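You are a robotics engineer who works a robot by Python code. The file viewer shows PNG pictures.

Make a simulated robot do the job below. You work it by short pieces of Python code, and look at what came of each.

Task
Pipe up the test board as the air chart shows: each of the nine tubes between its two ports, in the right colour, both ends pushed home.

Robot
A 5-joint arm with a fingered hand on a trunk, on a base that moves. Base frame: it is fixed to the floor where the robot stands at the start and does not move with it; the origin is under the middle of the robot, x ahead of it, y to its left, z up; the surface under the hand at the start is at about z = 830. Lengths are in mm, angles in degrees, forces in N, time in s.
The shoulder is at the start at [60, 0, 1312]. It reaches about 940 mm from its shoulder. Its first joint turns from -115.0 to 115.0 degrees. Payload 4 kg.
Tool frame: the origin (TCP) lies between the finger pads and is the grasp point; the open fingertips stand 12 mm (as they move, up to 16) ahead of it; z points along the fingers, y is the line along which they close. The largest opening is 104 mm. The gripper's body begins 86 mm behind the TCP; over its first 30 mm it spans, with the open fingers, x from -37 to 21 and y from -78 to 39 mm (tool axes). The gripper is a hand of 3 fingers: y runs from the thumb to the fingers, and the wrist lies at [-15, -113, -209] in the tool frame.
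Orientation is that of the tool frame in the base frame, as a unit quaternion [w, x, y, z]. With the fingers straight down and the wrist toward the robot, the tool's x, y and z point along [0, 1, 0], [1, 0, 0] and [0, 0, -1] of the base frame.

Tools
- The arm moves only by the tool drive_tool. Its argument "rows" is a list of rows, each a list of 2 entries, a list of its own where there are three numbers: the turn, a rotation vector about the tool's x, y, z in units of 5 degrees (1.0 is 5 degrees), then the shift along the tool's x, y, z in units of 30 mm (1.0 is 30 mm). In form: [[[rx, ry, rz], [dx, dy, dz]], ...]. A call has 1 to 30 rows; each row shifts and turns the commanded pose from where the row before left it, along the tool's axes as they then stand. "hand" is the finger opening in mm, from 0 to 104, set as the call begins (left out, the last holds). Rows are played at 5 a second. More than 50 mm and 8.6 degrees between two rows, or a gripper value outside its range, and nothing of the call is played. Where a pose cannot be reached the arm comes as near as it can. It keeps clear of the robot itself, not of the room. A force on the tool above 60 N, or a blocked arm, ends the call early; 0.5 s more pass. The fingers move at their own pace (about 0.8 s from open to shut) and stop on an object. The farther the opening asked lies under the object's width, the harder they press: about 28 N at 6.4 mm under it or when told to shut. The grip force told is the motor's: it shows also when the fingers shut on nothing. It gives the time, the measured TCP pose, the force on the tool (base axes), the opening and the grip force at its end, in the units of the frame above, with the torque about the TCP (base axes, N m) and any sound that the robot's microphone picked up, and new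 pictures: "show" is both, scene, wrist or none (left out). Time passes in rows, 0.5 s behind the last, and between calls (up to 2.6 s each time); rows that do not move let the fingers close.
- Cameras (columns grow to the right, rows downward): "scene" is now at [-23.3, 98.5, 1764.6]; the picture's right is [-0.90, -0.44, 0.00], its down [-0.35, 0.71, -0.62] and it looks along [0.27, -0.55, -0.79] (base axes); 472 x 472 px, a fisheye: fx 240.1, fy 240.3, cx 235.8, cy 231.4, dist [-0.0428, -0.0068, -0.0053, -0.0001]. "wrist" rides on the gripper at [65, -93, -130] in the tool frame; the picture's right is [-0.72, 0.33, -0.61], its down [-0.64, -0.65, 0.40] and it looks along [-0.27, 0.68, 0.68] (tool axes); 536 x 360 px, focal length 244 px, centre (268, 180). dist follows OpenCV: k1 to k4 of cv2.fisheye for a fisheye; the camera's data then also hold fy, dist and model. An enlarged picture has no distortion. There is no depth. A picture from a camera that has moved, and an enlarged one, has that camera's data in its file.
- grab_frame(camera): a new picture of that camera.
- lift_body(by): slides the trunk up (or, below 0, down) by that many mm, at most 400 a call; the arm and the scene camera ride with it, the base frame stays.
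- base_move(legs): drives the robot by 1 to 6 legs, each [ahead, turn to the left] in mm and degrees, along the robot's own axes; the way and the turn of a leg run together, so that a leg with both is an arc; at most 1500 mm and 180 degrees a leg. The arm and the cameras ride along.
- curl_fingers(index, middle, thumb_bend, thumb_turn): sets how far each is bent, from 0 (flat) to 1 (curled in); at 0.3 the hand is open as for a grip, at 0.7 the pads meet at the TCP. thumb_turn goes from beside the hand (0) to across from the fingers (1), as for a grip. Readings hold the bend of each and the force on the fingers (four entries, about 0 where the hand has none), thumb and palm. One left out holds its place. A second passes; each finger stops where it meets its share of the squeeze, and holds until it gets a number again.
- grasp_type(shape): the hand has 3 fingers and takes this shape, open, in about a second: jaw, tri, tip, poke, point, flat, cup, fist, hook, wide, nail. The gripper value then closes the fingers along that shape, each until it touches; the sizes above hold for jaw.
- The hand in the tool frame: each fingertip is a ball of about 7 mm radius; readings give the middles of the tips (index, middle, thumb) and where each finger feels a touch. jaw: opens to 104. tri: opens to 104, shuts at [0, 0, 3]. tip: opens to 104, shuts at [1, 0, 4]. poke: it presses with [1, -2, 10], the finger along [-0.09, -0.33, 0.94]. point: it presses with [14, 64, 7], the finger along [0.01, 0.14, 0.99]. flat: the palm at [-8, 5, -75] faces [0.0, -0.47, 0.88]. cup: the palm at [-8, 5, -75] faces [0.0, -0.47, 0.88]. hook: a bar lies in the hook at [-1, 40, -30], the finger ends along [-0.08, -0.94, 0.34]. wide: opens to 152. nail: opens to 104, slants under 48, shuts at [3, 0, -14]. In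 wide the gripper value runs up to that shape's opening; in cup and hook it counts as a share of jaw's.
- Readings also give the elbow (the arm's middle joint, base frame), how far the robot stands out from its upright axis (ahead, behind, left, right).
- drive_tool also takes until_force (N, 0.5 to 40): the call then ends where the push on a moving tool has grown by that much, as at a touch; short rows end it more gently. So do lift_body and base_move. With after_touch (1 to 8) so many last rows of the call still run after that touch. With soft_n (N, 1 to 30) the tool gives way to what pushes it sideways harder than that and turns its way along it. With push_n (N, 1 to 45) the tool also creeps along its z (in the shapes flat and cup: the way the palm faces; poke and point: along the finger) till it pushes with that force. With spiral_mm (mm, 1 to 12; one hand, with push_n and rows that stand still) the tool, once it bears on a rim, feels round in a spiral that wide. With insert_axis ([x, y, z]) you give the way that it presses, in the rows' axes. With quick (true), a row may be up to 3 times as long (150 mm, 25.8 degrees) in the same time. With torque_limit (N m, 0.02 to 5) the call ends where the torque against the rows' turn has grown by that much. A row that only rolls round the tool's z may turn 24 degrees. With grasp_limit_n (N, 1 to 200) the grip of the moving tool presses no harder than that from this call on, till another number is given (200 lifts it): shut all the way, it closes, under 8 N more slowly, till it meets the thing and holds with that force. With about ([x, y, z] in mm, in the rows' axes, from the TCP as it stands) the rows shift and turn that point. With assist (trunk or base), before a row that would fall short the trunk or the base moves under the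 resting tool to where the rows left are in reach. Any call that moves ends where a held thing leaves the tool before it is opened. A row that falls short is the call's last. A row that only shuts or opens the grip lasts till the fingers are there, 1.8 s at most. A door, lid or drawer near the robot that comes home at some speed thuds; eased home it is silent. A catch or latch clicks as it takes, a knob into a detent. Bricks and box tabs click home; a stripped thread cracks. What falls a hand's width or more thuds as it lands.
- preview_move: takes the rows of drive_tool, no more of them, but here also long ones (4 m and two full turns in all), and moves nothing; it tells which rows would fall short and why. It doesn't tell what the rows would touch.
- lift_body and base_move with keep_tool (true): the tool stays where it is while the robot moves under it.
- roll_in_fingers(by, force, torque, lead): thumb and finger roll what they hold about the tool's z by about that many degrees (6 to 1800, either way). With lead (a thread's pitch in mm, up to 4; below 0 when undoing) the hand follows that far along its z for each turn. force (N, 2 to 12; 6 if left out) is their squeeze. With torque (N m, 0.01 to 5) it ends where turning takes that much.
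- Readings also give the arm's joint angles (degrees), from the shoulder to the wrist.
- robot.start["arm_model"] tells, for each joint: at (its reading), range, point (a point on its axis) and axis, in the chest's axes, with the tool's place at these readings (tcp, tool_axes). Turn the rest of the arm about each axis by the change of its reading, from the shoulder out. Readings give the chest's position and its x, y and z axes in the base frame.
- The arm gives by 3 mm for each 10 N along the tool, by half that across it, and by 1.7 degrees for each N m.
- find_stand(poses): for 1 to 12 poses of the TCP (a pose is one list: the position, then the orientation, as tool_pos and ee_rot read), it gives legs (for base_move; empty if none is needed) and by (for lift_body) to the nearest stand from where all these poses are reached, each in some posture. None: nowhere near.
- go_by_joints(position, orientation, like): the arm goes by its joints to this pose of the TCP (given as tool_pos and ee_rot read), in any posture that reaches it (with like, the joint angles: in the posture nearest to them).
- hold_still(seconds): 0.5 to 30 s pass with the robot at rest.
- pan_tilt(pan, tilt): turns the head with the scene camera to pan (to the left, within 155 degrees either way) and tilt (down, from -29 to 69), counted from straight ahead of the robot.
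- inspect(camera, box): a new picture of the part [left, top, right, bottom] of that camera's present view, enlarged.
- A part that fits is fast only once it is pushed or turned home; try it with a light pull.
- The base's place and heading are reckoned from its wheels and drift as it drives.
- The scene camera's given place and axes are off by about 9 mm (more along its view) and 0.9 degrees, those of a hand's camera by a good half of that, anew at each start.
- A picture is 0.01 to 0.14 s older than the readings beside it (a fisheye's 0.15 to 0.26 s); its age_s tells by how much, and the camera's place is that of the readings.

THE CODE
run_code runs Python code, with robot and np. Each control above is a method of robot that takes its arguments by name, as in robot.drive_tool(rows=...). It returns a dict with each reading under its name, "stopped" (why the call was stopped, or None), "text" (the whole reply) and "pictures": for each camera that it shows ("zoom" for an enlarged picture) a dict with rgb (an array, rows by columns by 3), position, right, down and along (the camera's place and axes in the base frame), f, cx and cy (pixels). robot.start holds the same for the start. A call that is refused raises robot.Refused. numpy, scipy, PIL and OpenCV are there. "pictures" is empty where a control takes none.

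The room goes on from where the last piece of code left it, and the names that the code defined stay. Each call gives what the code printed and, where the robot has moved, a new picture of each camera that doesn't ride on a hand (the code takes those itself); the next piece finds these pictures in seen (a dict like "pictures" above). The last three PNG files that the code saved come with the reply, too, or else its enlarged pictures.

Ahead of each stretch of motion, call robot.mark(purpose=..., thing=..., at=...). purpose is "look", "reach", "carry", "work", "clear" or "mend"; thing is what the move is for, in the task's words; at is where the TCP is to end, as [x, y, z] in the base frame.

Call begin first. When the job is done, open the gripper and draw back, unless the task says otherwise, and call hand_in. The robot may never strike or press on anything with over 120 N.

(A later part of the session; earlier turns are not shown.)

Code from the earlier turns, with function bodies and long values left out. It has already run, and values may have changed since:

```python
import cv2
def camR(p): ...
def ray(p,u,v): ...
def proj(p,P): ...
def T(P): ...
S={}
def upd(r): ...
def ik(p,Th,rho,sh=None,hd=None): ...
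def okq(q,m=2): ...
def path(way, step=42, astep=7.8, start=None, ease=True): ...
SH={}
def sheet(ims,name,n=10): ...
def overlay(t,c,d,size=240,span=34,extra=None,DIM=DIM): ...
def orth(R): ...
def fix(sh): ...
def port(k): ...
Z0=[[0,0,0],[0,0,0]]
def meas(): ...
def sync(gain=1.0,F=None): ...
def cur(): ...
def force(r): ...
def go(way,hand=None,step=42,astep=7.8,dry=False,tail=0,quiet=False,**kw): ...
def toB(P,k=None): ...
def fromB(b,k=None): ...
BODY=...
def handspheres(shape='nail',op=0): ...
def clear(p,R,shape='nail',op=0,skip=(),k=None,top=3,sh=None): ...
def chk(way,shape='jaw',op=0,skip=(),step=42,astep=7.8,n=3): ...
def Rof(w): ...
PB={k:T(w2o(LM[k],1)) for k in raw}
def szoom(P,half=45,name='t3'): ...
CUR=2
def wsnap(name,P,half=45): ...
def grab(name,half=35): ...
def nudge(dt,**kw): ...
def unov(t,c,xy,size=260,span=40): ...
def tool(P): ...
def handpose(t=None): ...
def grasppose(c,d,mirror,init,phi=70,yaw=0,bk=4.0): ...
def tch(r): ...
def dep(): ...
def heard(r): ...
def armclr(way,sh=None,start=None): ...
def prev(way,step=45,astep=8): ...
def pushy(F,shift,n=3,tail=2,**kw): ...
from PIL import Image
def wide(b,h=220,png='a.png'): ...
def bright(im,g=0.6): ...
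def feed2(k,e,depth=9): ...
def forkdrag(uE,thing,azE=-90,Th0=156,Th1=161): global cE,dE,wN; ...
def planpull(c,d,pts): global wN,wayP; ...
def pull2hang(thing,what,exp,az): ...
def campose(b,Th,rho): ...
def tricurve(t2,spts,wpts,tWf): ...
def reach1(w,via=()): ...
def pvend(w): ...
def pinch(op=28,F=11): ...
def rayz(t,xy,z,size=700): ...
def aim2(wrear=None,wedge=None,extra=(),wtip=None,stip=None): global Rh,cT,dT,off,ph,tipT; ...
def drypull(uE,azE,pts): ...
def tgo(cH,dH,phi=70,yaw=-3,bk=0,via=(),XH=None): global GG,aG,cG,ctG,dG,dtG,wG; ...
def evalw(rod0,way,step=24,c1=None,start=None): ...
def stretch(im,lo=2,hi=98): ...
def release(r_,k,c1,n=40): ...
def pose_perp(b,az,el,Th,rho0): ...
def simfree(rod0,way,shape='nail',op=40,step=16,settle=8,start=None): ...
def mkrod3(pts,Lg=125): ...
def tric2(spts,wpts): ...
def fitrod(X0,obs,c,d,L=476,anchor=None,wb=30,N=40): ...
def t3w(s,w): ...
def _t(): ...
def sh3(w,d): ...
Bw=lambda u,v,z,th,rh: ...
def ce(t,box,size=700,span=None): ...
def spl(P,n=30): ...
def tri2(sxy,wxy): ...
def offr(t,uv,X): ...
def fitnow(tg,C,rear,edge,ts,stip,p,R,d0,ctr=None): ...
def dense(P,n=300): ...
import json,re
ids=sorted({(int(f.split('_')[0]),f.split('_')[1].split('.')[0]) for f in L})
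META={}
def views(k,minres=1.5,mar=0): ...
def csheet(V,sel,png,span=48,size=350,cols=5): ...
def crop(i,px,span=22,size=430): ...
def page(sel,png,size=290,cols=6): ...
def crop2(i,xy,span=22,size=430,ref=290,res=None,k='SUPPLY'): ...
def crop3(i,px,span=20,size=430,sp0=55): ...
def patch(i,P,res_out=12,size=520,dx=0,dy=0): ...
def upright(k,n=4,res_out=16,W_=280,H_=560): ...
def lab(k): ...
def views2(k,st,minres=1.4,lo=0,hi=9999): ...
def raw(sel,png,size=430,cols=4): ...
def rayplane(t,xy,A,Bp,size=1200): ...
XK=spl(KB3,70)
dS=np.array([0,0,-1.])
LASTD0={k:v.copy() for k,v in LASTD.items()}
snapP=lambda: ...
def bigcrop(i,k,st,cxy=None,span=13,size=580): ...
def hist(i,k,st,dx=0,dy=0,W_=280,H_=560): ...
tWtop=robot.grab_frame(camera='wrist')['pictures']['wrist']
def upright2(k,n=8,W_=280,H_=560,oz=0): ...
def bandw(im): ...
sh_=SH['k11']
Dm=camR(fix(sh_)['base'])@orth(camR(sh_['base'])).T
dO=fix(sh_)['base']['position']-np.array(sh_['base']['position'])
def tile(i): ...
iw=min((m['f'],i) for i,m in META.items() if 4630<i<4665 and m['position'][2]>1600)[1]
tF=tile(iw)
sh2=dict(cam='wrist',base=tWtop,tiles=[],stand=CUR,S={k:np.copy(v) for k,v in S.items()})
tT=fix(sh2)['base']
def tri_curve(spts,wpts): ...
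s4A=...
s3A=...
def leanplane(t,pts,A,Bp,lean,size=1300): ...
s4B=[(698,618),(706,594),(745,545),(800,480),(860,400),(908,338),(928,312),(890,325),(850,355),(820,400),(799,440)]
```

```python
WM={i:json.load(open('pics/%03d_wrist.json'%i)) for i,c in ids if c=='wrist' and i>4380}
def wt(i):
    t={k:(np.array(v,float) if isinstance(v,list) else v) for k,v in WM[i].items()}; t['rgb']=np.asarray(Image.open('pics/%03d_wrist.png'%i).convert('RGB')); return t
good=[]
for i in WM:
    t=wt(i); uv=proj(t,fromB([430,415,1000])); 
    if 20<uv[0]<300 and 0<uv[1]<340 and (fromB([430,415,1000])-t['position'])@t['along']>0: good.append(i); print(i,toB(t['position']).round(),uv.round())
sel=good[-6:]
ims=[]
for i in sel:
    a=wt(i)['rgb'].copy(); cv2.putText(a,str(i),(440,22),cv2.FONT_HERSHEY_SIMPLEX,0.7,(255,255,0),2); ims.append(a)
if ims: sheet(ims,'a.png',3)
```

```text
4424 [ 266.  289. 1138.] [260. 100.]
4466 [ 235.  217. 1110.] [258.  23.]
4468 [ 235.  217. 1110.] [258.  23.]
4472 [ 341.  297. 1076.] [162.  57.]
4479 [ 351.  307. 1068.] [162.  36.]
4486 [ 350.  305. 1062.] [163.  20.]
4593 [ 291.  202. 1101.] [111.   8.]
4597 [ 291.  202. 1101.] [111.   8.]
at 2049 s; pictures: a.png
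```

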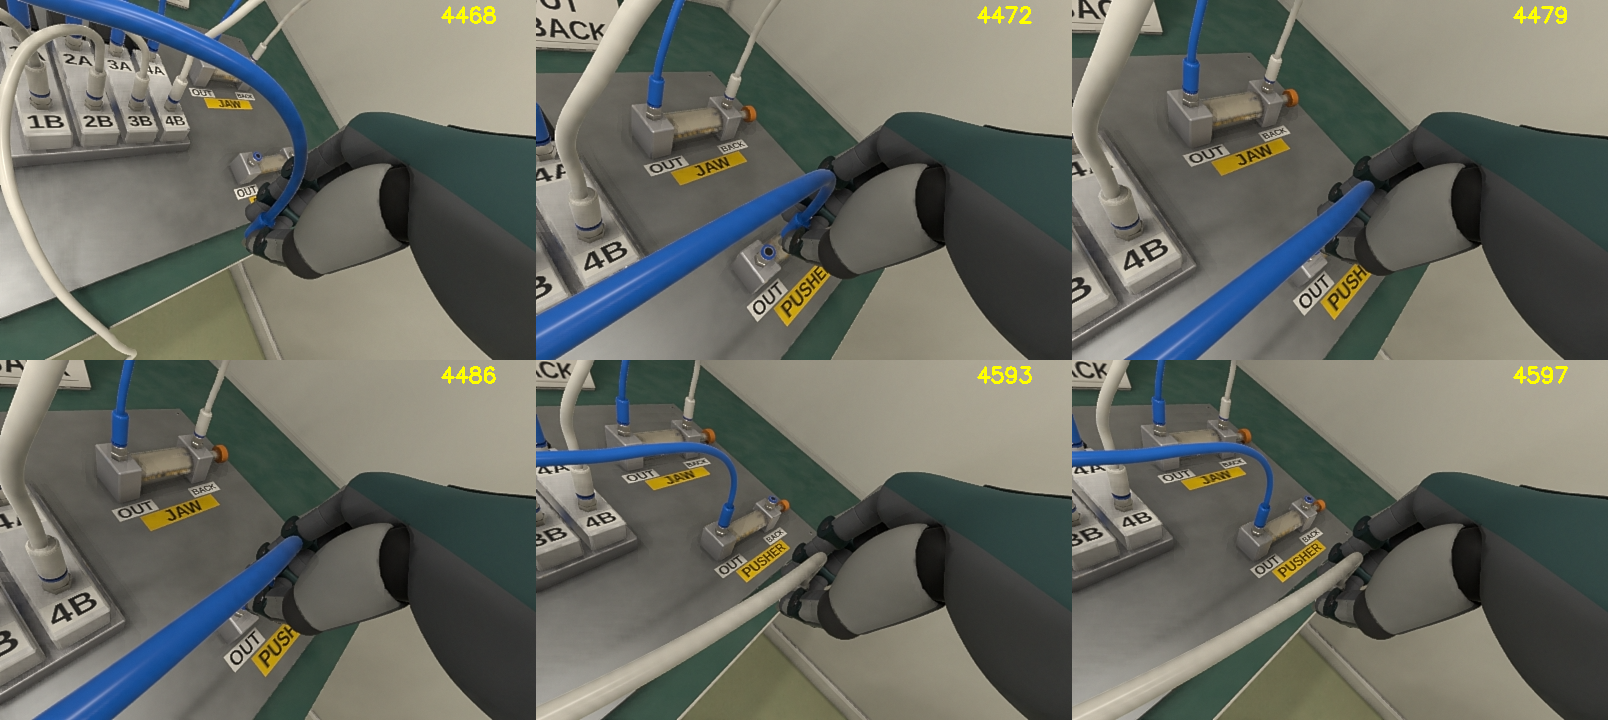

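```python
def tri2c(spts,t,wpts):
    k=472/1300; RA=np.array([ray(tF,x*k,y*k) for x,y in dense(np.array(spts,float))]); oa=tF['position']
    for x,y in wpts:
        db=ray(t,x,y); ob=t['position']; n=np.cross(RA,db); dist=(n@(ob-oa))/np.linalg.norm(n,axis=1); cr=np.where(np.diff(np.sign(dist))!=0)[0]
        print((x,y),[(int(i),toB(oa+RA[i]*np.linalg.lstsq(np.c_[RA[i],-db],ob-oa,rcond=None)[0][0]).round().tolist()) for i in cr])
tri2c(s4B,wt(4472),[(38,165),(34,125),(50,80),(80,35),(98,2),(212,50),(240,3)])
tri2c(s4B,wt(4468),[(188,62),(230,20),(258,2)])
Image.fromarray(cv2.resize(wt(4424)['rgb'],(1340,900),interpolation=cv2.INTER_CUBIC)).save('a.png')
```

```text
(38, 165) [(12, [361.0, 390.0, 963.0])]
(34, 125) [(33, [360.0, 380.0, 995.0])]
(50, 80) [(51, [365.0, 375.0, 1017.0])]
(80, 35) [(68, [372.0, 373.0, 1033.0])]
(98, 2) [(78, [376.0, 370.0, 1043.0])]
(212, 50) [(112, [468.0, 419.0, 1004.0]), (280, [525.0, 473.0, 972.0])]
(240, 3) [(137, [467.0, 409.0, 1039.0]), (244, [527.0, 460.0, 1021.0])]
(188, 62) [(6, [352.0, 384.0, 964.0])]
(230, 20) [(51, [364.0, 375.0, 1017.0])]
(258, 2) [(75, [377.0, 373.0, 1038.0])]
at 2049 s; pictures: a.png
```

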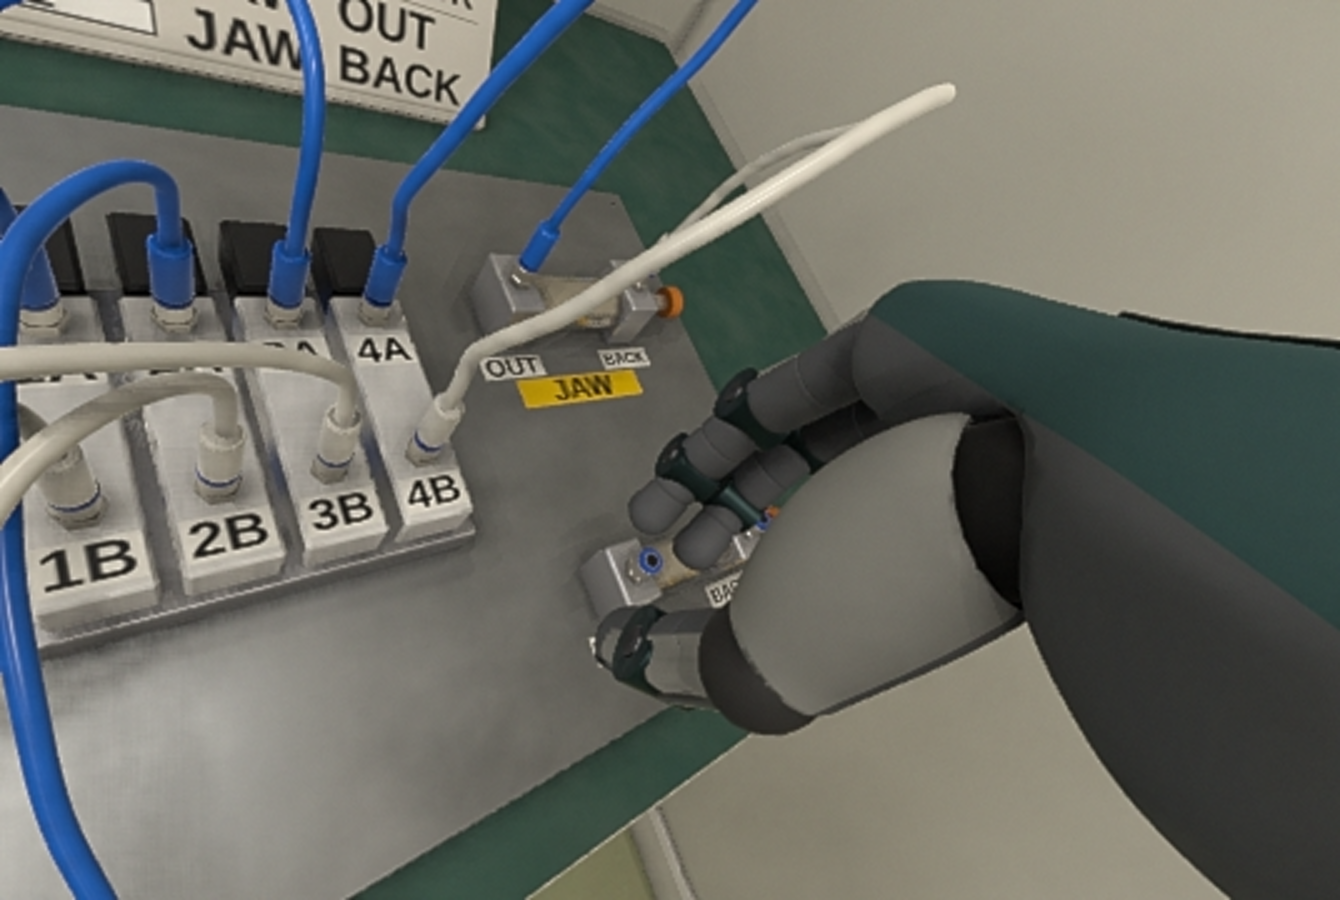

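```python
t44=wt(4424); print([(k,(proj(t44,port(k))*2.5).round()) for k in ('4A','4B','3A','JO')])
f25=lambda L_:[(x/2.5,y/2.5) for x,y in L_]
tri2c(s4B,t44,f25([(470,360),(530,328),(640,265),(780,183),(880,125),(945,95),(820,135),(740,175)]))
print(); tri2c(s4A,t44,f25([(400,205),(440,150),(500,85),(575,8),(600,155),(680,75),(740,8)]))
print(); tri2c(s3A,t44,f25([(303,200),(313,100),(300,10)]))
```

```text
[('4A', array([389., 300.])), ('4B', array([440., 438.])), ('3A', array([300., 300.])), ('JO', array([533., 267.]))]
(188.0, 144.0) [(23, [338.0, 369.0, 1005.0])]
(212.0, 131.2) [(40, [356.0, 374.0, 1011.0])]
(256.0, 106.0) [(74, [359.0, 360.0, 1054.0])]
(312.0, 73.2) [(113, [383.0, 362.0, 1081.0]), (227, [630.0, 516.0, 962.0])]
(352.0, 50.0) [(144, [408.0, 368.0, 1097.0]), (211, [521.0, 430.0, 1065.0])]
(378.0, 38.0) [(179, [452.0, 384.0, 1102.0]), (203, [491.0, 404.0, 1095.0])]
(328.0, 54.0) [(107, [345.0, 339.0, 1108.0]), (234, [513.0, 444.0, 1045.0])]
(296.0, 70.0) [(90, [328.0, 332.0, 1104.0]), (273, [481.0, 440.0, 1020.0])]

(160.0, 82.0) [(15, [353.0, 454.0, 970.0])]
(176.0, 60.0) [(35, [359.0, 452.0, 998.0])]
(200.0, 34.0) [(58, [369.0, 450.0, 1027.0]), (286, [332.0, 391.0, 1068.0])]
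(230.0, 3.2) [(83, [378.0, 445.0, 1058.0]), (267, [346.0, 399.0, 1082.0])]
(240.0, 62.0) [(81, [518.0, 558.0, 924.0]), (269, [432.0, 465.0, 998.0])]
(272.0, 30.0) [(124, [522.0, 541.0, 996.0]), (232, [460.0, 479.0, 1031.0])]
(296.0, 3.2) [(149, [513.0, 523.0, 1044.0]), (209, [462.0, 475.0, 1064.0])]

(121.2, 80.0) [(16, [326.0, 461.0, 961.0]), (141, [380.0, 617.0, 805.0])]
(125.2, 40.0) [(38, [326.0, 468.0, 994.0]), (105, [372.0, 601.0, 890.0])]
(120.0, 4.0) [(56, [325.0, 483.0, 1012.0]), (81, [343.0, 541.0, 974.0])]
at 2049 s; pictures: none, as the robot has not moved
```

```python
TB={'4A':spl([(368,466,926),(368,466,952),(368,459,985),(375,455,1022),(385,449,1057),(415,456,1093),(450,468,1102),(463,478,1070),(463,488,1020),(459,493,960),(457.5,493,919)],90),
 '4B':spl([(368,394,926),(366,391,960),(362,380,995),(368,372,1025),(380,368,1055),(400,368,1085),(440,382,1104),(485,405,1092),(515,440,1050),(530,470,990),(543,493,919)],90),
 '3A':spl([(332,466,926),(334,467,950),(335,473,980),(334,490,1005),(318,508,1014),(290,503,1006),(262,478,988),(240,447,970),(222,411,967),(199,379,974),(184,356,973),(150,318,945),(140,306,912)],90),
 'blk':XK,
 '3B':spl([(332,394,926),(332,394,950),(322,392,972),(295,390,985),(250,385,982),(200,375,965),(120,360,930)],50),
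 '2A':spl([(296,466,926),(296,464,950),(285,452,968),(264,428,968),(258,395,962),(275,360,970),(317,331,978),(394,322,978),(439,318,968),(453,314,920)],70)}
def intr(p,R,op=24,show=False):
    names,sp=handspheres('jaw',op); C=p+sp[:,:3]@R.T; out={}
    for k,X in TB.items():
        D=np.linalg.norm(C[:,None]-X[None],axis=2)-sp[:,3:4]-3
        if k=='4A': D[:,:3]=99
        j=np.unravel_index(D.argmin(),D.shape); out[k]=(round(float(D.min())),names[j[0]],int(toB(X[j[1]])[2]))
    return out
Pk=port('4A'); c4=Pk+[0,0,1.8+12.7]
for mir in (True,False):
  for phi in (90,82,75,68):
    for yaw in (-12,-3,8):
        if not mir and phi==90: continue
        w=grasppose(c4,dS,mir,(136,-10),phi=phi,yaw=yaw,bk=4); q=ik(*w)
        print(mir,phi,yaw,np.round(w[1:]),okq(q,1),{k:v for k,v in intr(w[0],Rof(w)).items() if v[0]<12},clear(w[0],Rof(w),'jaw',24,skip=tuple(PB),top=1))
```

```text
True 90 -12 [131.  -0.] True {'4A': (-18, 'palm', 1020), '4B': (7, 'wrist', 1019), '3B': (11, 'thumb', 963)} [('index-solen', 23.1)]
True 90 -3 [140.   0.] True {'4A': (-18, 'palm', 1020), 'blk': (3, 'cam', 1049)} [('index-solen', 19.3)]
True 90 8 [151.  -0.] False {'4A': (-26, 'palm', 1025), 'blk': (8, 'cam', 1061)} [('index-solen', 14.7)]
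True 82 -12 [130. -10.] True {'4A': (-11, 'palm', 1016), '3A': (2, 'palm', 999), '3B': (11, 'thumb', 963)} [('index-solen', 22.3)]
True 82 -3 [139. -12.] True {'4A': (-10, 'palm', 1016), '3A': (6, 'palm', 1002)} [('index-solen', 18.5)]
True 82 8 [150. -16.] False {'4A': (-12, 'palm', 1025), '3A': (9, 'palm', 1002), 'blk': (4, 'cam', 1055)} [('index-solen', 13.9)]
True 75 -12 [129. -19.] True {'4A': (0, 'palm', 1016), '3A': (-9, 'palm', 999), '3B': (9, 'thumb', 958)} [('index-solen', 21.6)]
True 75 -3 [138. -23.] True {'4A': (-1, 'palm', 1016), '3A': (-7, 'palm', 1002)} [('index-solen', 17.8)]
True 75 8 [148. -29.] True {'4A': (-2, 'palm', 1020), '3A': (-4, 'palm', 1008)} [('index-solen', 13.2)]
True 68 -12 [127. -27.] True {'4A': (10, 'palm', 1002), '3A': (-14, 'palm', 995), '3B': (2, 'cam', 978)} [('index-solen', 20.9)]
True 68 -3 [135. -32.] True {'4A': (9, 'palm', 1007), '3A': (-16, 'palm', 1002)} [('index-solen', 17.1)]
True 68 8 [145. -40.] True {'4A': (8, 'palm', 1011), '3A': (-17, 'palm', 1010)} [('index-solen', 12.5)]
False 82 -12 [130.  10.] True {'4A': (-18, 'palm', 1016), '4B': (0, 'wrist', 1013), 'blk': (11, 'cam', 1042), '3B': (11, 'thumb', 963)} [('index-solen', 23.9)]
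False 82 -3 [139.  12.] True {'4A': (-19, 'palm', 1034), '4B': (4, 'wrist', 1034), 'blk': (3, 'cam', 1055)} [('index-solen', 20.1)]
False 82 8 [150.  16.] True {'4A': (-20, 'palm', 1025)} [('index-solen', 15.5)]
False 75 -12 [129.  19.] True {'4A': (-11, 'palm', 1011), '4B': (-6, 'wrist', 1013), 'blk': (11, 'cam', 1042), '3B': (10, 'thumb', 963)} [('middle-solen', 23.7)]
False 75 -3 [138.  23.] True {'4A': (-10, 'palm', 1034), '4B': (-3, 'wrist', 1024), '3A': (11, 'thumb', 925), 'blk': (8, 'cam', 1055)} [('middle-solen', 20.9)]
False 75 8 [148.  29.] True {'4A': (-8, 'palm', 1025), '4B': (2, 'wrist', 1048), '3A': (8, 'thumb', 925)} [('index-solen', 16.7)]
False 68 -12 [127.  27.] True {'4A': (0, 'palm', 1011), '4B': (-9, 'wrist', 1008), '3A': (10, 'thumb', 925), '3B': (7, 'thumb', 968)} [('middle-solen', 23.6)]
False 68 -3 [135.  32.] True {'4A': (4, 'palm', 1025), '4B': (-11, 'wrist', 1019), '3A': (8, 'thumb', 925)} [('middle-solen', 21.1)]
False 68 8 [145.  40.] True {'4A': (5, 'palm', 1020), '4B': (-7, 'wrist', 1034), '3A': (4, 'thumb', 925)} [('index-solen', 17.9)]
at 2049 s; pictures: none, as the robot has not moved
```

```python
GG=np.array([0.8,0.8,3.8])
wG=grasppose(c4,dS,True,(136,-20),phi=77,yaw=-3,bk=3); print(np.round(wG[1:]),toB(wG[0]).round(),intr(wG[0],Rof(wG)))
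Rg=Rof(wG); ex=Rg[:,0]*[1,1,0]; ex/=np.linalg.norm(ex); ey=np.cross([0,0,-1],ex); 
if ey@Rg[:,1]<0: ey=-ey
def score(p,th,rh,op=24):
    R=Rof((p,th,rh)); o=intr(p,R,op); return min(v[0] for v in o.values()),o
for h in (10,20,35,50,70,90,110,140,170,200):
    best=[]
    for dx in range(-6,int(h*0.5)+4,3):
        for dy in range(-int(h*0.4)-3,10,3):
            p=wG[0]+[0,0,h]+dx*ex+dy*ey; s,o=score(p,wG[1],wG[2]); best.append((min(s,15)-0.02*np.hypot(dx,dy),dx,dy,{k:v for k,v in o.items() if v[0]<8}))
    best.sort(key=lambda x:-x[0]); print(h,best[0][1:],toB(wG[0]+[0,0,h]+best[0][1]*ex+best[0][2]*ey).round())
```

```text
[138. -20.] [368. 465. 922.] {'4A': (-5, 'palm', 1016), '4B': (23, 'wrist', 1034), '3A': (-3, 'palm', 1002), 'blk': (20, 'cam', 1030), '3B': (18, 'thumb', 963), '2A': (40, 'thumb', 965)}
10 (3, 5, {'4A': (0, 'palm', 1025), '3A': (0, 'palm', 1008)}) [367. 471. 932.]
20 (3, 1, {'4A': (3, 'palm', 1034), '3A': (3, 'palm', 1008)}) [365. 467. 942.]
35 (9, 7, {}) [362. 475. 957.]
50 (6, -2, {}) [361. 465. 972.]
70 (0, -7, {}) [365. 459. 992.]
90 (0, -6, {}) [ 366.  460. 1012.]
110 (0, -5, {}) [ 366.  460. 1032.]
140 (0, 1, {}) [ 368.  466. 1062.]
170 (0, 1, {}) [ 368.  466. 1092.]
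200 (0, 1, {}) [ 368.  466. 1122.]
at 2049 s; pictures: none, as the robot has not moved
```

```python
def allclr(way,op=26):
    p0,th0,rh0=cur(); Z,poses=path(way,12,4,start=np.r_[p0,th0,rh0]); best={}
    for i,(p,R) in enumerate(poses):
        for k,v in intr(p,R,op).items():
            if k not in best or v[0]<best[k][0]: best[k]=v+(toB(p).round().tolist(),)
    print({k:v for k,v in best.items() if v[0]<20})
up=lambda h,dx=0,dy=0:(wG[0]+[0,0,h]+dx*ex+dy*ey,wG[1],wG[2])
way=[Bw(160,385,1125,138,-16),Bw(310,425,1125,wG[1],wG[2]),up(150,2,-3),up(95,2,-5),up(48,5,-2)]
allclr(way); chk(way,op=26,skip=tuple(PB)); armclr(way); assert prev(way+[wG])
robot.mark(purpose='mend',thing='blue tube at 4A: press home again',at=[float(x) for x in wG[0]])
r=go(way[:3],hand=26,step=40,quiet=True); assert not r['stopped'] and np.linalg.norm(force(r))<2.5
r=go(way[3:],step=22,tail=1)
tW=wsnap('p1',c4+[0,0,10],45); tS=szoom(c4+[0,0,10],45,'p2')
sheet([bright(overlay(t,c4,dS,700,40,extra=[(Pk,0.4),(c4+[0,0,12.7],0.4)]),0.8) for t in (tW,tS)],'b.png',2)
wide([340,440,980],160)
```

```text
{'4A': (14, 'thumb', 984, [363.0, 463.0, 988.0]), '3A': (15, 'index', 1008, [362.0, 465.0, 970.0])}
13 rows; least [(65.2, 'index-solen', 12), (85.6, 'index-solen', 11), (126.8, 'index-solen', 10)] IK bad [] q end [ -4.  65.  53.  20. -20.]
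arm clearance [(275, [362.0, 465.0, 970.0]), (281, [363.0, 465.0, 977.0])]
14 every row is in reach
t 2053.5 uvz [414.2 453.5 971.3] Th 138.5 rho -19.7 off 0.10 F [0.9 0.  0. ] gap 27.1 grip 0.1 sh [ -82. -151. 1198.] hd 46.2 q [ -4.4  65.5  52.4  20.6 -19.7] None
  err [-0.9 -0.1  0.5] 0.30 deg ff [0.  0.1 0.  0.  0.  0.1]
at 2054 s; pictures: scene, b.png, a.png
```

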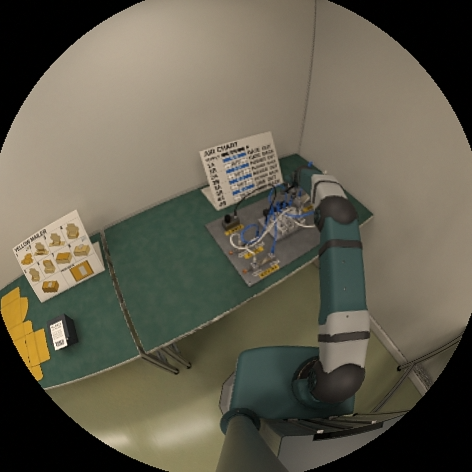

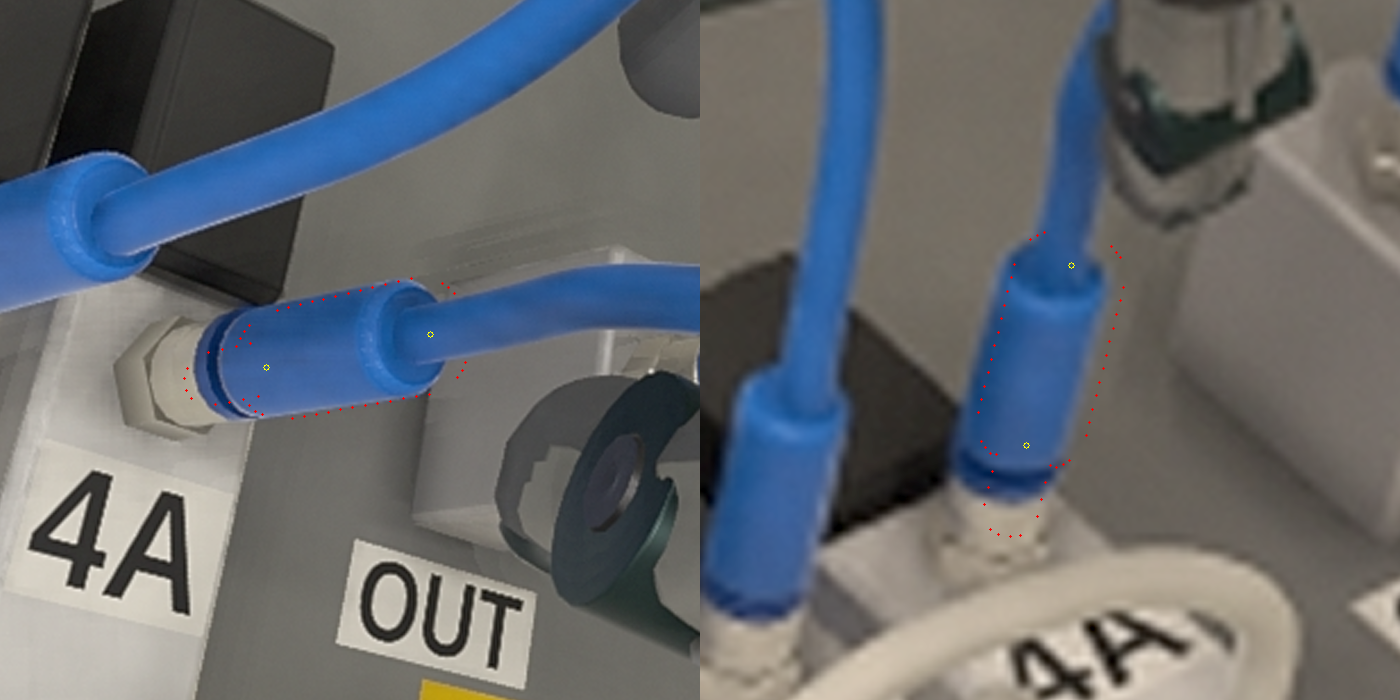

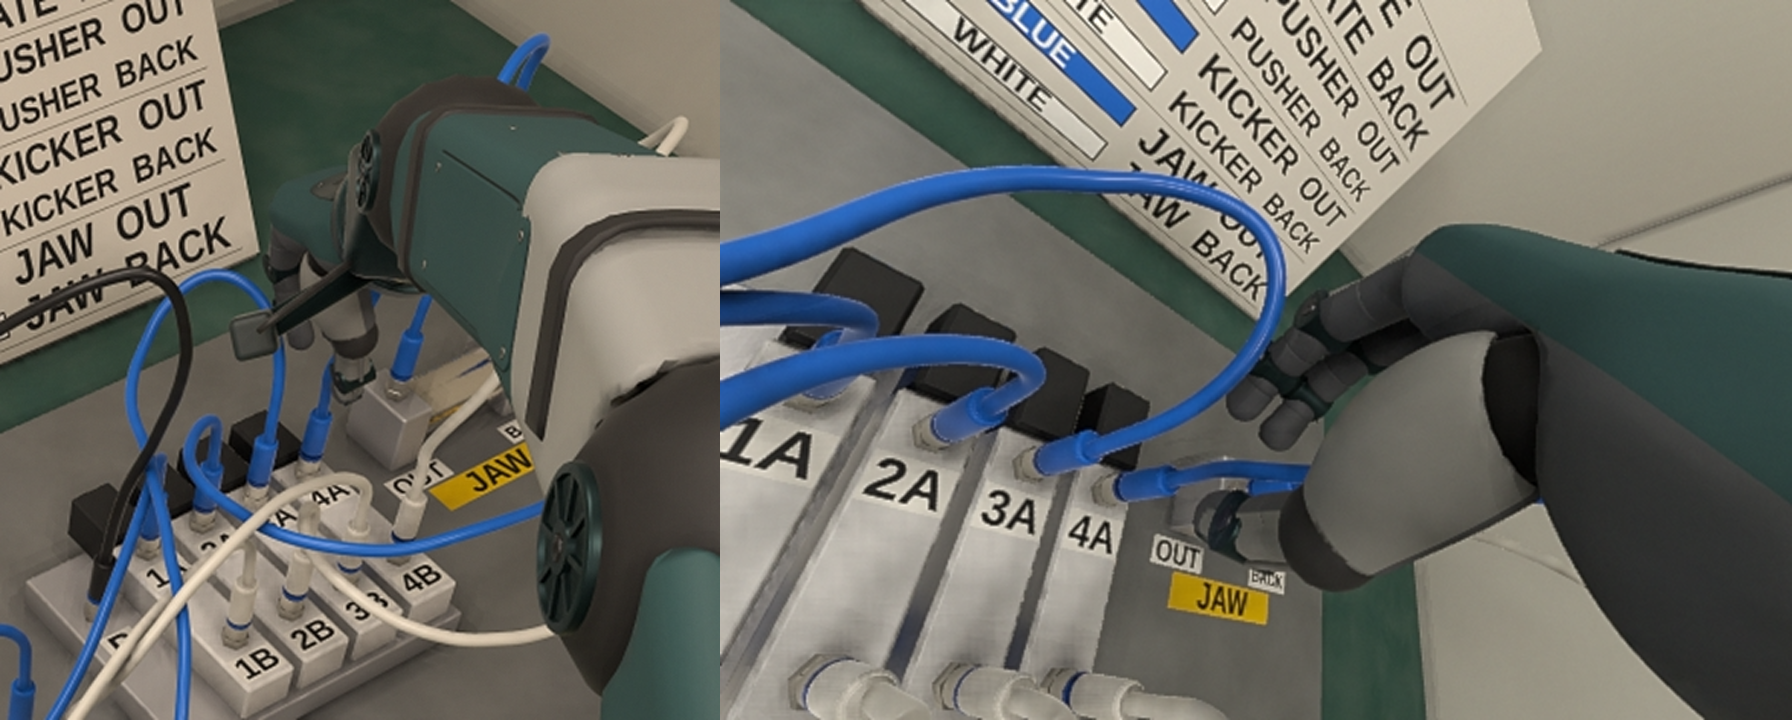

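```python
ph,Rh=handpose(); off=ph-meas()[0]
d=ray(tW,*unov(tW,c4,(247,366),700,40)); o=tW['position']; D=o+d*(Pk[2]-o[2])/d[2]-Pk; print(T(D).round(1),T(off).round(1))
d=ray(tS,*unov(tS,c4,(308,447),700,40)); o=tS['position']; print('scene',T(o+d*(Pk[2]-o[2])/d[2]-Pk).round(1))
ims=[]
for k in ('4A','3A','2A','4B','3B','2B'):
    P=port(k)+D; t=wsnap('k10',P+[0,0,3],16); v=P-t['position']; a=bright(overlay(t,P+[0,0,2],None,580,13),0.75).copy()
    cv2.putText(a,'%s cos %.2f'%(k,np.linalg.norm(v[:2])/np.linalg.norm(v)),(5,22),cv2.FONT_HERSHEY_SIMPLEX,0.7,(255,255,0),2); ims.append(a)
sheet(ims,'a.png',3)
```

```text
[-2.6 -0.4  0. ] [ 0.4 -0.9  1.4]
scene [-1.9  1.   0. ]
at 2054 s; pictures: a.png
```

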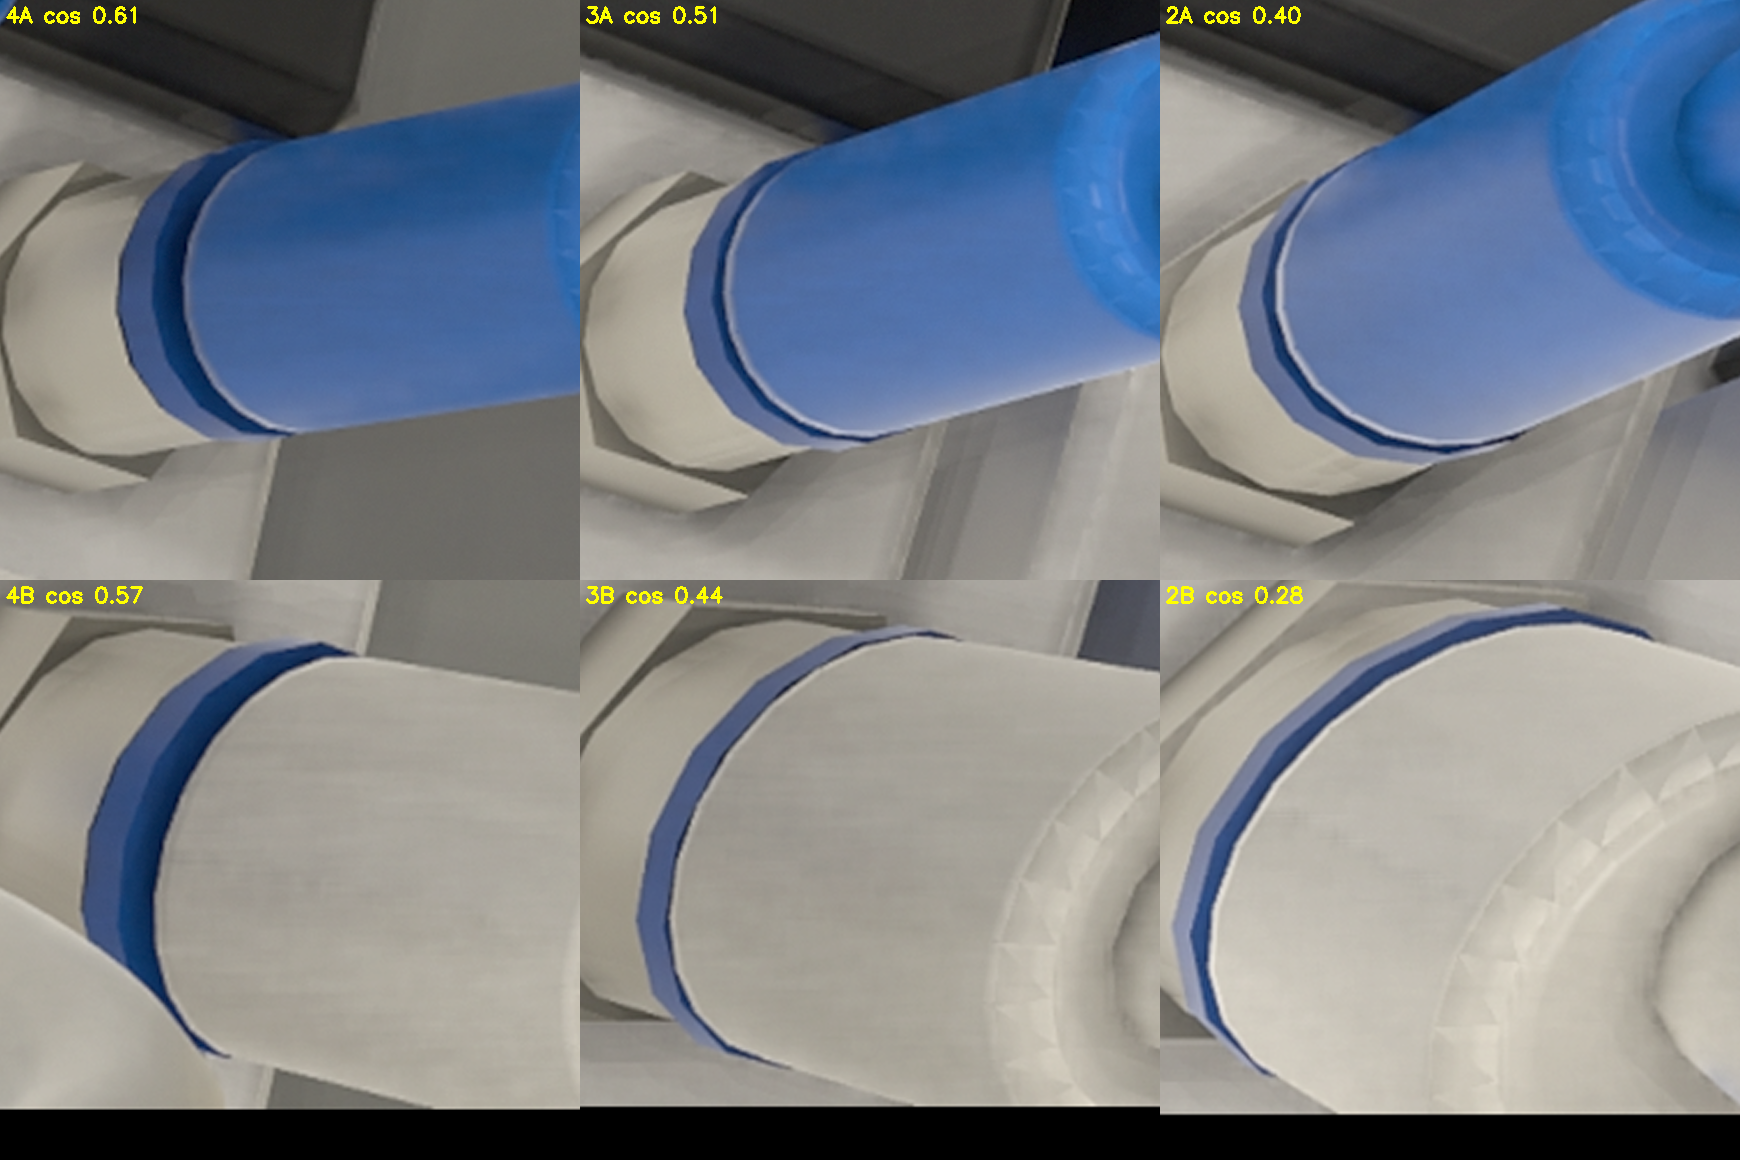

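```python
c42=c4+D-off; GG=np.array([0.8,0.8,3.8])
wG=grasppose(c42,dS,True,cur()[1:],phi=77,yaw=-3,bk=3)
way=[up(18,3,0),wG]; allclr(way,24); assert prev(way+[up(-12)])
r=go(way,step=15,hand=25,tail=2,grasp_limit_n=7)
aG=grab('g2',36); ctG,dtG=tool(c42),meas()[1].T@dS; print(ctG.round(1),dtG.round(2))
tS=szoom(c4,32,'p2')
sheet([bright(overlay(aG,ctG,dtG,600,30,extra=[(ctG-12.7*dtG,0.4)]),0.8),bright(overlay(tS,c4,None,600,36),0.8)],'a.png',2)
```

```text
{'4A': (-2, 'palm', 1011, [365.0, 465.0, 921.0]), '3A': (-7, 'palm', 1002, [365.0, 465.0, 921.0]), '3B': (17, 'thumb', 963, [365.0, 465.0, 921.0])}
2 every row is in reach
t 2055.0 uvz [418.4 454.  918.2] Th 138.2 rho -20.0 off -0.15 F [0.2 0.2 0.7] gap 26.2 grip 0.0 sh [ -82. -151. 1198.] hd 46.2 q [ -4.1  71.3  49.9  16.9 -19.9] None
  err [ 1.2 -0.4 -2.3] 0.23 deg ff [0.1 0.1 0.  0.  0.  0.1] 
[2.2 0.7 4.2] [ 0.23 -0.05  0.97]
at 2055 s; pictures: scene, a.png
```

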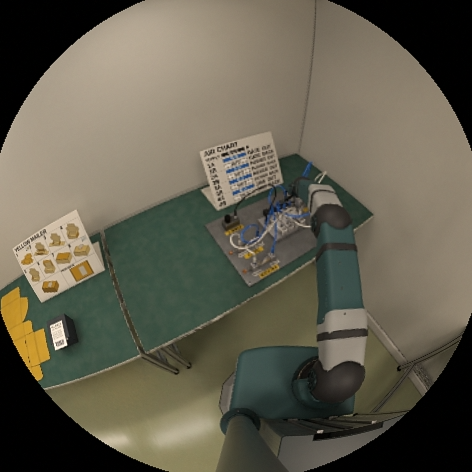

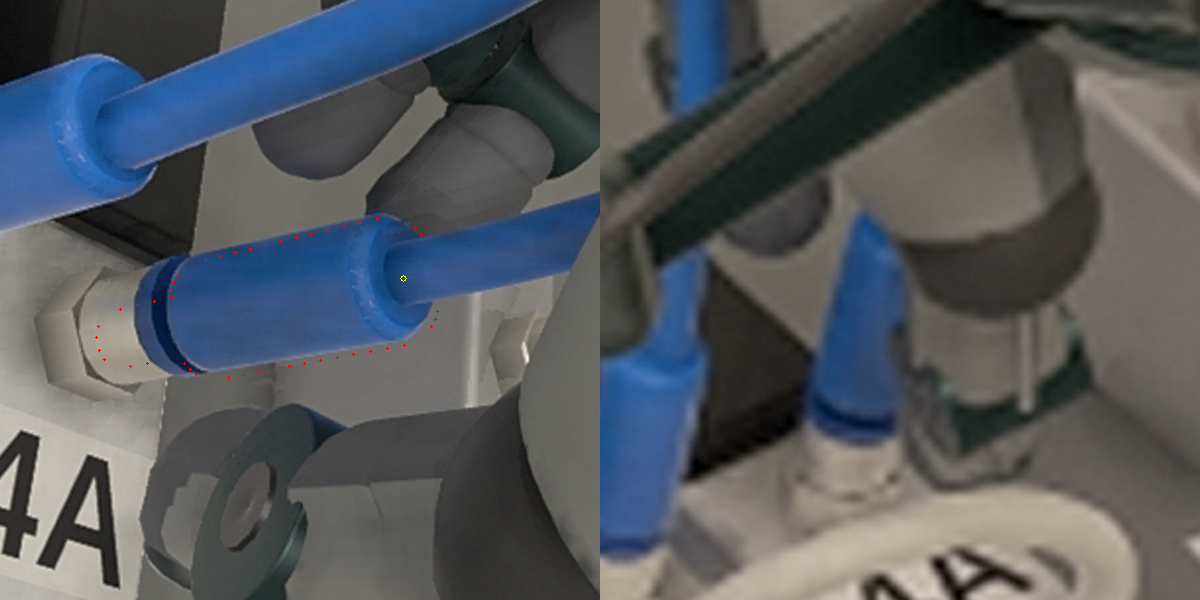

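```python
sync(); r=nudge([0.5,0.3,-2.5],quiet=True)
r=upd(robot.drive_tool(rows=[Z0]*5,hand=0,grasp_limit_n=9)); tch(r); print(T(force(r)).round(1),heard(r))
cT,dT=tool(c42),dtG; tipT=cT+26*dT; off=off-D; print(cT.round(1),dep())
ims=[snapP()]
ff=S['finger forces']; ft=np.array(S['fingertips'])
assert min(ft[0][1],ft[1][1])>2.5
robot.mark(purpose='work',thing='blue tube into 4A',at=[float(x) for x in S['p']-[0,0,3]])
r=pushy(10,np.zeros(3),n=2,tail=3,grasp_limit_n=13); ims.append(snapP())
sheet(ims,'a.png',2)
```

```text
t 2057.4 bend [0.68, 0.7, 0.69, 1.0] tips [[9.6, 10.6, 4.3], [-9.4, 7.3, 4.2], [-0.8, -8.3, 2.9]] ff [3.0, 3.3, 6.3, 0.0] gap 2.7 grip 6.5 ([[5.8, 5.5, 5.1], [-5.4, 4.2, 3.6], [-0.5, -3.8, 2.9]], None)
   axis pts [[2.5, 1.0, 5.8], [-1.0, 0.8, 2.9], [-0.1, 1.8, 2.9]]
[ 0.1 -0.1  0.2] []
[1.6 1.4 7. ] [ -0.1   0.  -11.5]
[  0.9   0.  -12.7] [-2.  -3.1  9.3] None []
t 2058.6 bend [0.68, 0.71, 0.69, 1.0] tips [[9.4, 9.2, 4.4], [-9.0, 4.6, 2.5], [-0.8, -6.7, 2.5]] ff [9.2, 9.3, 14.0, 0.0] gap 3.1 grip 13.0 ([[5.6, 7.7, 4.2], [-4.8, 4.7, 0.9], [-0.9, -2.7, 2.8]], None)
at 2059 s; pictures: scene, a.png
```

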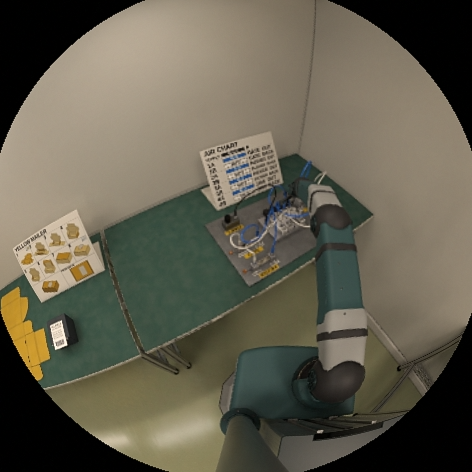

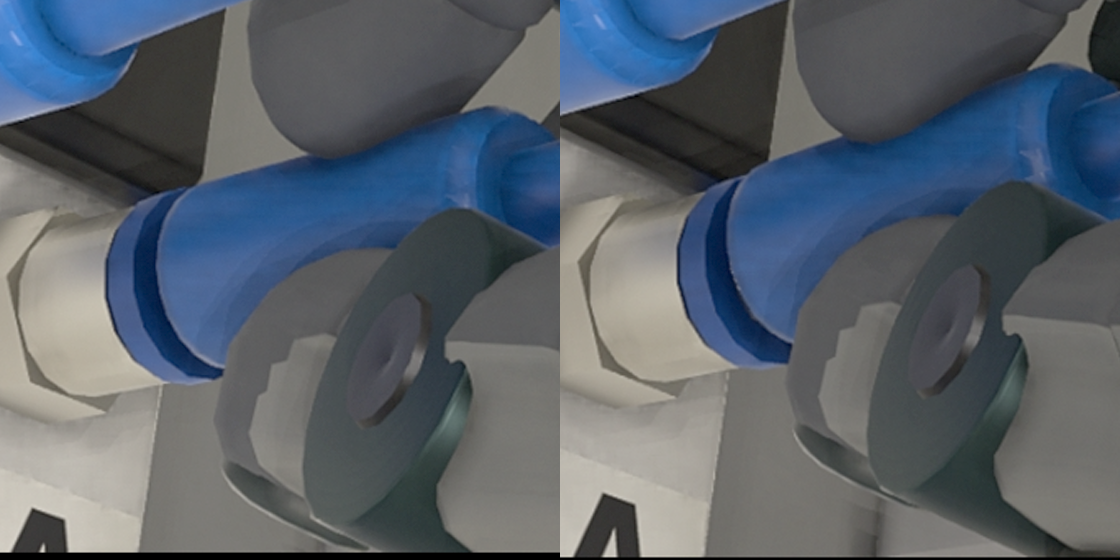

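```python
f=np.array(r['wrist_force']); f[2]=0
r=pushy(18,f/np.linalg.norm(f)*1.6,n=2,tail=3,grasp_limit_n=15); ims=[snapP()]
sheet(ims,'a.png',1)
```

```text
[  0.4  -0.3 -15.3] [ 1.2 -3.5 17. ] None []
t 2060.0 bend [0.69, 0.71, 0.69, 1.0] tips [[8.2, 9.3, 3.4], [-9.0, 4.6, 2.5], [-0.8, -6.7, 2.5]] ff [11.6, 13.5, 16.4, 0.1] gap 2.1 grip 15.3 ([[5.6, 5.9, 3.8], [-5.8, 4.5, 0.4], [-0.8, -1.0, 3.7]], None)
at 2060 s; pictures: scene, a.png
```

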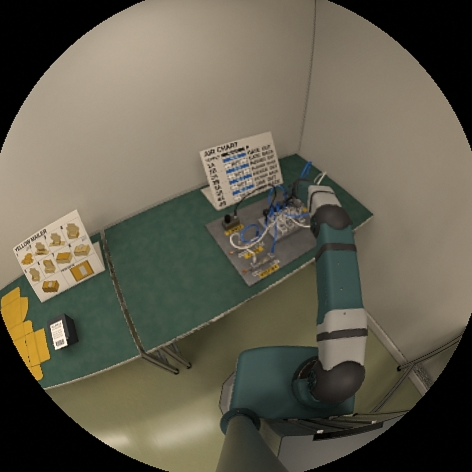

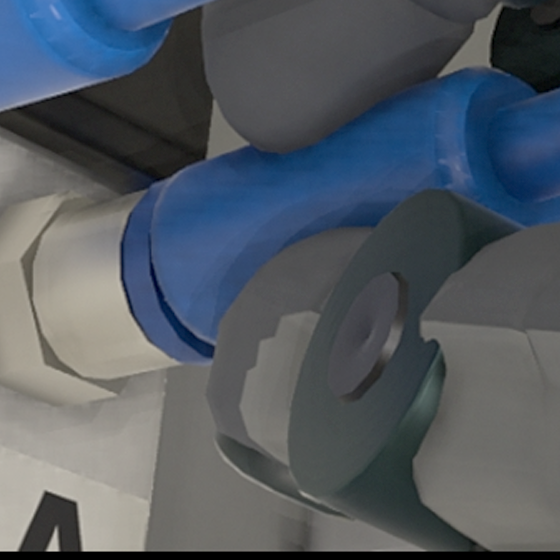

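```python
TB['2B']=spl([(296,394,926),(296,393,950),(290,378,962),(293,345,955),(330,290,948),(400,265,948),(470,285,958),(525,308,968),(539,314,920)],70)
def intr(p,R,op=24,own='4A'):
    names,sp=handspheres('jaw',op); C=p+sp[:,:3]@R.T; out={}
    for k,X in TB.items():
        D_=np.linalg.norm(C[:,None]-X[None],axis=2)-sp[:,3:4]-3
        if k==own: D_[:,:3]=99
        j=np.unravel_index(D_.argmin(),D_.shape); out[k]=(round(float(D_.min())),names[j[0]],int(toB(X[j[1]])[2]))
    return out
for kk in ('4B','2B'):
  cc=port(kk)+[0,0,14.5]
  for mir,phi in ((True,84),(True,76),(True,68),(False,78),(False,70),(False,62)):
    for yaw in (-10,-3,6):
        w=grasppose(cc,dS,mir,(136,-10),phi=phi,yaw=yaw,bk=4); q=ik(*w)
        print(kk,mir,phi,yaw,np.round(w[1:]),okq(q,1),{k:v for k,v in intr(w[0],Rof(w),own=kk).items() if v[0]<6})
```

```text
4B True 84 -10 [133.  -8.] True {'4B': (-14, 'palm', 1019)}
4B True 84 -3 [140.  -9.] True {'4B': (-17, 'palm', 1019)}
4B True 84 6 [149. -11.] True {'4B': (-16, 'palm', 1029)}
4B True 76 -10 [131. -18.] True {'4B': (-6, 'palm', 1013)}
4B True 76 -3 [138. -21.] True {'4B': (-7, 'palm', 1013)}
4B True 76 6 [146. -26.] True {'4B': (-6, 'palm', 1024)}
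4B True 68 -10 [129. -28.] True {'4B': (4, 'palm', 1008), '2A': (4, 'thumb', 978)}
4B True 68 -3 [135. -32.] True {'4B': (2, 'palm', 1008)}
4B True 68 6 [143. -38.] True {'4B': (3, 'palm', 1013)}
4B False 78 -10 [132.  16.] True {'4B': (-19, 'palm', 1034), '2A': (4, 'thumb', 978)}
4B False 78 -3 [138.  18.] True {'4B': (-16, 'palm', 1024)}
4B False 78 6 [147.  22.] True {'4B': (-17, 'palm', 1029)}
4B False 70 -10 [129.  26.] True {'4B': (-5, 'palm', 1024), '2A': (0, 'thumb', 978)}
4B False 70 -3 [136.  29.] True {'4B': (-3, 'palm', 1019)}
4B False 70 6 [144.  35.] True {'4B': (-4, 'palm', 1024), '3B': (5, 'thumb', 925)}
4B False 62 -10 [126.  35.] True {'2A': (-7, 'thumb', 979)}
4B False 62 -3 [132.  39.] True {'3B': (4, 'thumb', 925), '2A': (-1, 'palm', 979)}
4B False 62 6 [140.  46.] True {'3B': (2, 'thumb', 931), '2A': (3, 'palm', 979)}
2B True 84 -10 [133.  -8.] True {'3B': (4, 'middle', 981), '2A': (-3, 'thumb', 970)}
2B True 84 -3 [140.  -9.] True {'2A': (-9, 'thumb', 970), '2B': (3, 'thumb', 959)}
2B True 84 6 [149. -11.] True {'3B': (2, 'thumb', 986), '2A': (-12, 'thumb', 970), '2B': (-2, 'thumb', 961)}
2B True 76 -10 [131. -18.] True {'2A': (-2, 'thumb', 970)}
2B True 76 -3 [138. -21.] True {'2A': (-7, 'thumb', 970), '2B': (2, 'thumb', 959)}
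2B True 76 6 [146. -26.] True {'3B': (2, 'thumb', 985), '2A': (-13, 'thumb', 970), '2B': (-4, 'thumb', 959)}
2B True 68 -10 [129. -28.] True {'3B': (4, 'palm', 984), '2A': (-1, 'index', 968)}
2B True 68 -3 [135. -32.] True {'3B': (3, 'palm', 984), '2A': (-5, 'index', 969), '2B': (1, 'thumb', 957)}
2B True 68 6 [143. -38.] True {'3B': (3, 'thumb', 984), '2A': (-13, 'thumb', 970), '2B': (-5, 'thumb', 959)}
2B False 78 -10 [132.  16.] True {'3B': (-8, 'middle', 958), '2A': (-2, 'thumb', 970)}
2B False 78 -3 [138.  18.] True {'3B': (-7, 'middle', 953), '2A': (-6, 'thumb', 968)}
2B False 78 6 [147.  22.] True {'3B': (-7, 'middle', 936), '2A': (-12, 'thumb', 968), '2B': (4, 'thumb', 961)}
2B False 70 -10 [129.  26.] True {'3B': (-7, 'middle', 953), '2A': (-1, 'thumb', 971)}
2B False 70 -3 [136.  29.] True {'3B': (-8, 'middle', 936), '2A': (-4, 'thumb', 968)}
2B False 70 6 [144.  35.] True {'3B': (-7, 'middle', 936), '2A': (-11, 'thumb', 968)}
2B False 62 -10 [126.  35.] True {'3B': (-9, 'index', 968), '2A': (-1, 'palm', 976)}
2B False 62 -3 [132.  39.] True {'3B': (-9, 'index', 953), '2A': (-2, 'thumb', 971)}
2B False 62 6 [140.  46.] True {'3B': (-9, 'index', 947), '2A': (-8, 'thumb', 968)}
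at 2060 s; pictures: none, as the robot has not moved
```

```python
w0=(meas()[0],)+tuple(cur()[1:]); w4A=wG
Pk=port('4B'); c4=Pk+[0,0,2+12.7]; c42=c4-off
wG=grasppose(c42,dS,True,(136,-28),phi=71,yaw=-4,bk=3); print(np.round(wG[1:]),toB(wG[0]).round(),intr(wG[0],Rof(wG),own='4B'))
Rg=Rof(wG); ex=Rg[:,0]*[1,1,0]; ex/=np.linalg.norm(ex); ey=np.cross([0,0,-1],ex); ey*=np.sign(ey@Rg[:,1])
for h in (15,30,45,60,80,100,120):
    best=[]
    for dx in range(-6,int(h*0.5)+4,3):
        for dy in range(-12,int(h*0.4)+6,3):
            p=wG[0]+[0,0,h]+dx*ex+dy*ey; o=intr(p,Rof((p,wG[1],wG[2])),26,own='4B'); s=min(v[0] for v in o.values()); best.append((min(s,14)-0.02*np.hypot(dx,dy),dx,dy,{k:v for k,v in o.items() if v[0]<10}))
    best.sort(key=lambda x:-x[0]); print(h,best[0][1:],toB(wG[0]+[0,0,h]+best[0][1]*ex+best[0][2]*ey).round())
def allclr(way,op=26,own='4B'):
    p0,th0,rh0=cur(); Z,poses=path(way,8,4,start=np.r_[p0,th0,rh0]); best={}
    for i,(p,R) in enumerate(poses):
        for k,v in intr(p,R,op,own).items():
            if k not in best or v[0]<best[k][0]: best[k]=v+(toB(p).round().tolist(),)
    print({k:v for k,v in best.items() if v[0]<20})
for zt in (975,995,1020):
    way=[(w4A[0]+[0,0,22]+3*ex,w4A[1],w4A[2]),Bw(362,462,zt-8,138,-22),Bw(350,432,zt,136,-26),Bw(355,402,zt-8,wG[1],wG[2]),up(40,6,0)]
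    print(zt); allclr(way)
```

```text
[135. -28.] [364. 394. 921.] {'4A': (21, 'index', 967), '4B': (1, 'palm', 1008), '3A': (28, 'index', 959), 'blk': (72, 'palm', 1030), '3B': (13, 'thumb', 978), '2A': (9, 'thumb', 978), '2B': (26, 'thumb', 955)}
15 (6, 3, {}) [360. 398. 936.]
30 (6, 0, {}) [359. 395. 951.]
45 (0, -3, {}) [363. 391. 966.]
60 (-6, -6, {}) [368. 386. 981.]
80 (3, -12, {}) [ 358.  383. 1001.]
100 (9, -12, {}) [ 352.  385. 1021.]
120 (6, -9, {}) [ 356.  387. 1041.]
975
{'4A': (-8, 'middle', 989, [350.0, 433.0, 975.0]), '4B': (9, 'thumb', 973, [352.0, 410.0, 971.0]), '3A': (-9, 'palm', 1002, [365.0, 465.0, 916.0]), '3B': (6, 'thumb', 968, [350.0, 425.0, 974.0]), '2A': (17, 'thumb', 978, [359.0, 395.0, 961.0])}
995
{'4A': (-7, 'middle', 998, [351.0, 437.0, 995.0]), '4B': (5, 'thumb', 988, [353.0, 408.0, 990.0]), '3A': (-9, 'palm', 1002, [365.0, 465.0, 916.0]), '3B': (15, 'thumb', 958, [365.0, 465.0, 916.0]), '2A': (17, 'thumb', 978, [359.0, 395.0, 961.0])}
1020
{'4A': (-3, 'middle', 1020, [351.0, 437.0, 1020.0]), '4B': (3, 'thumb', 998, [357.0, 399.0, 1003.0]), '3A': (-9, 'palm', 1002, [365.0, 465.0, 916.0]), '3B': (14, 'thumb', 958, [365.0, 465.0, 916.0]), '2A': (17, 'thumb', 978, [359.0, 395.0, 961.0])}
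at 2060 s; pictures: none, as the robot has not moved
```

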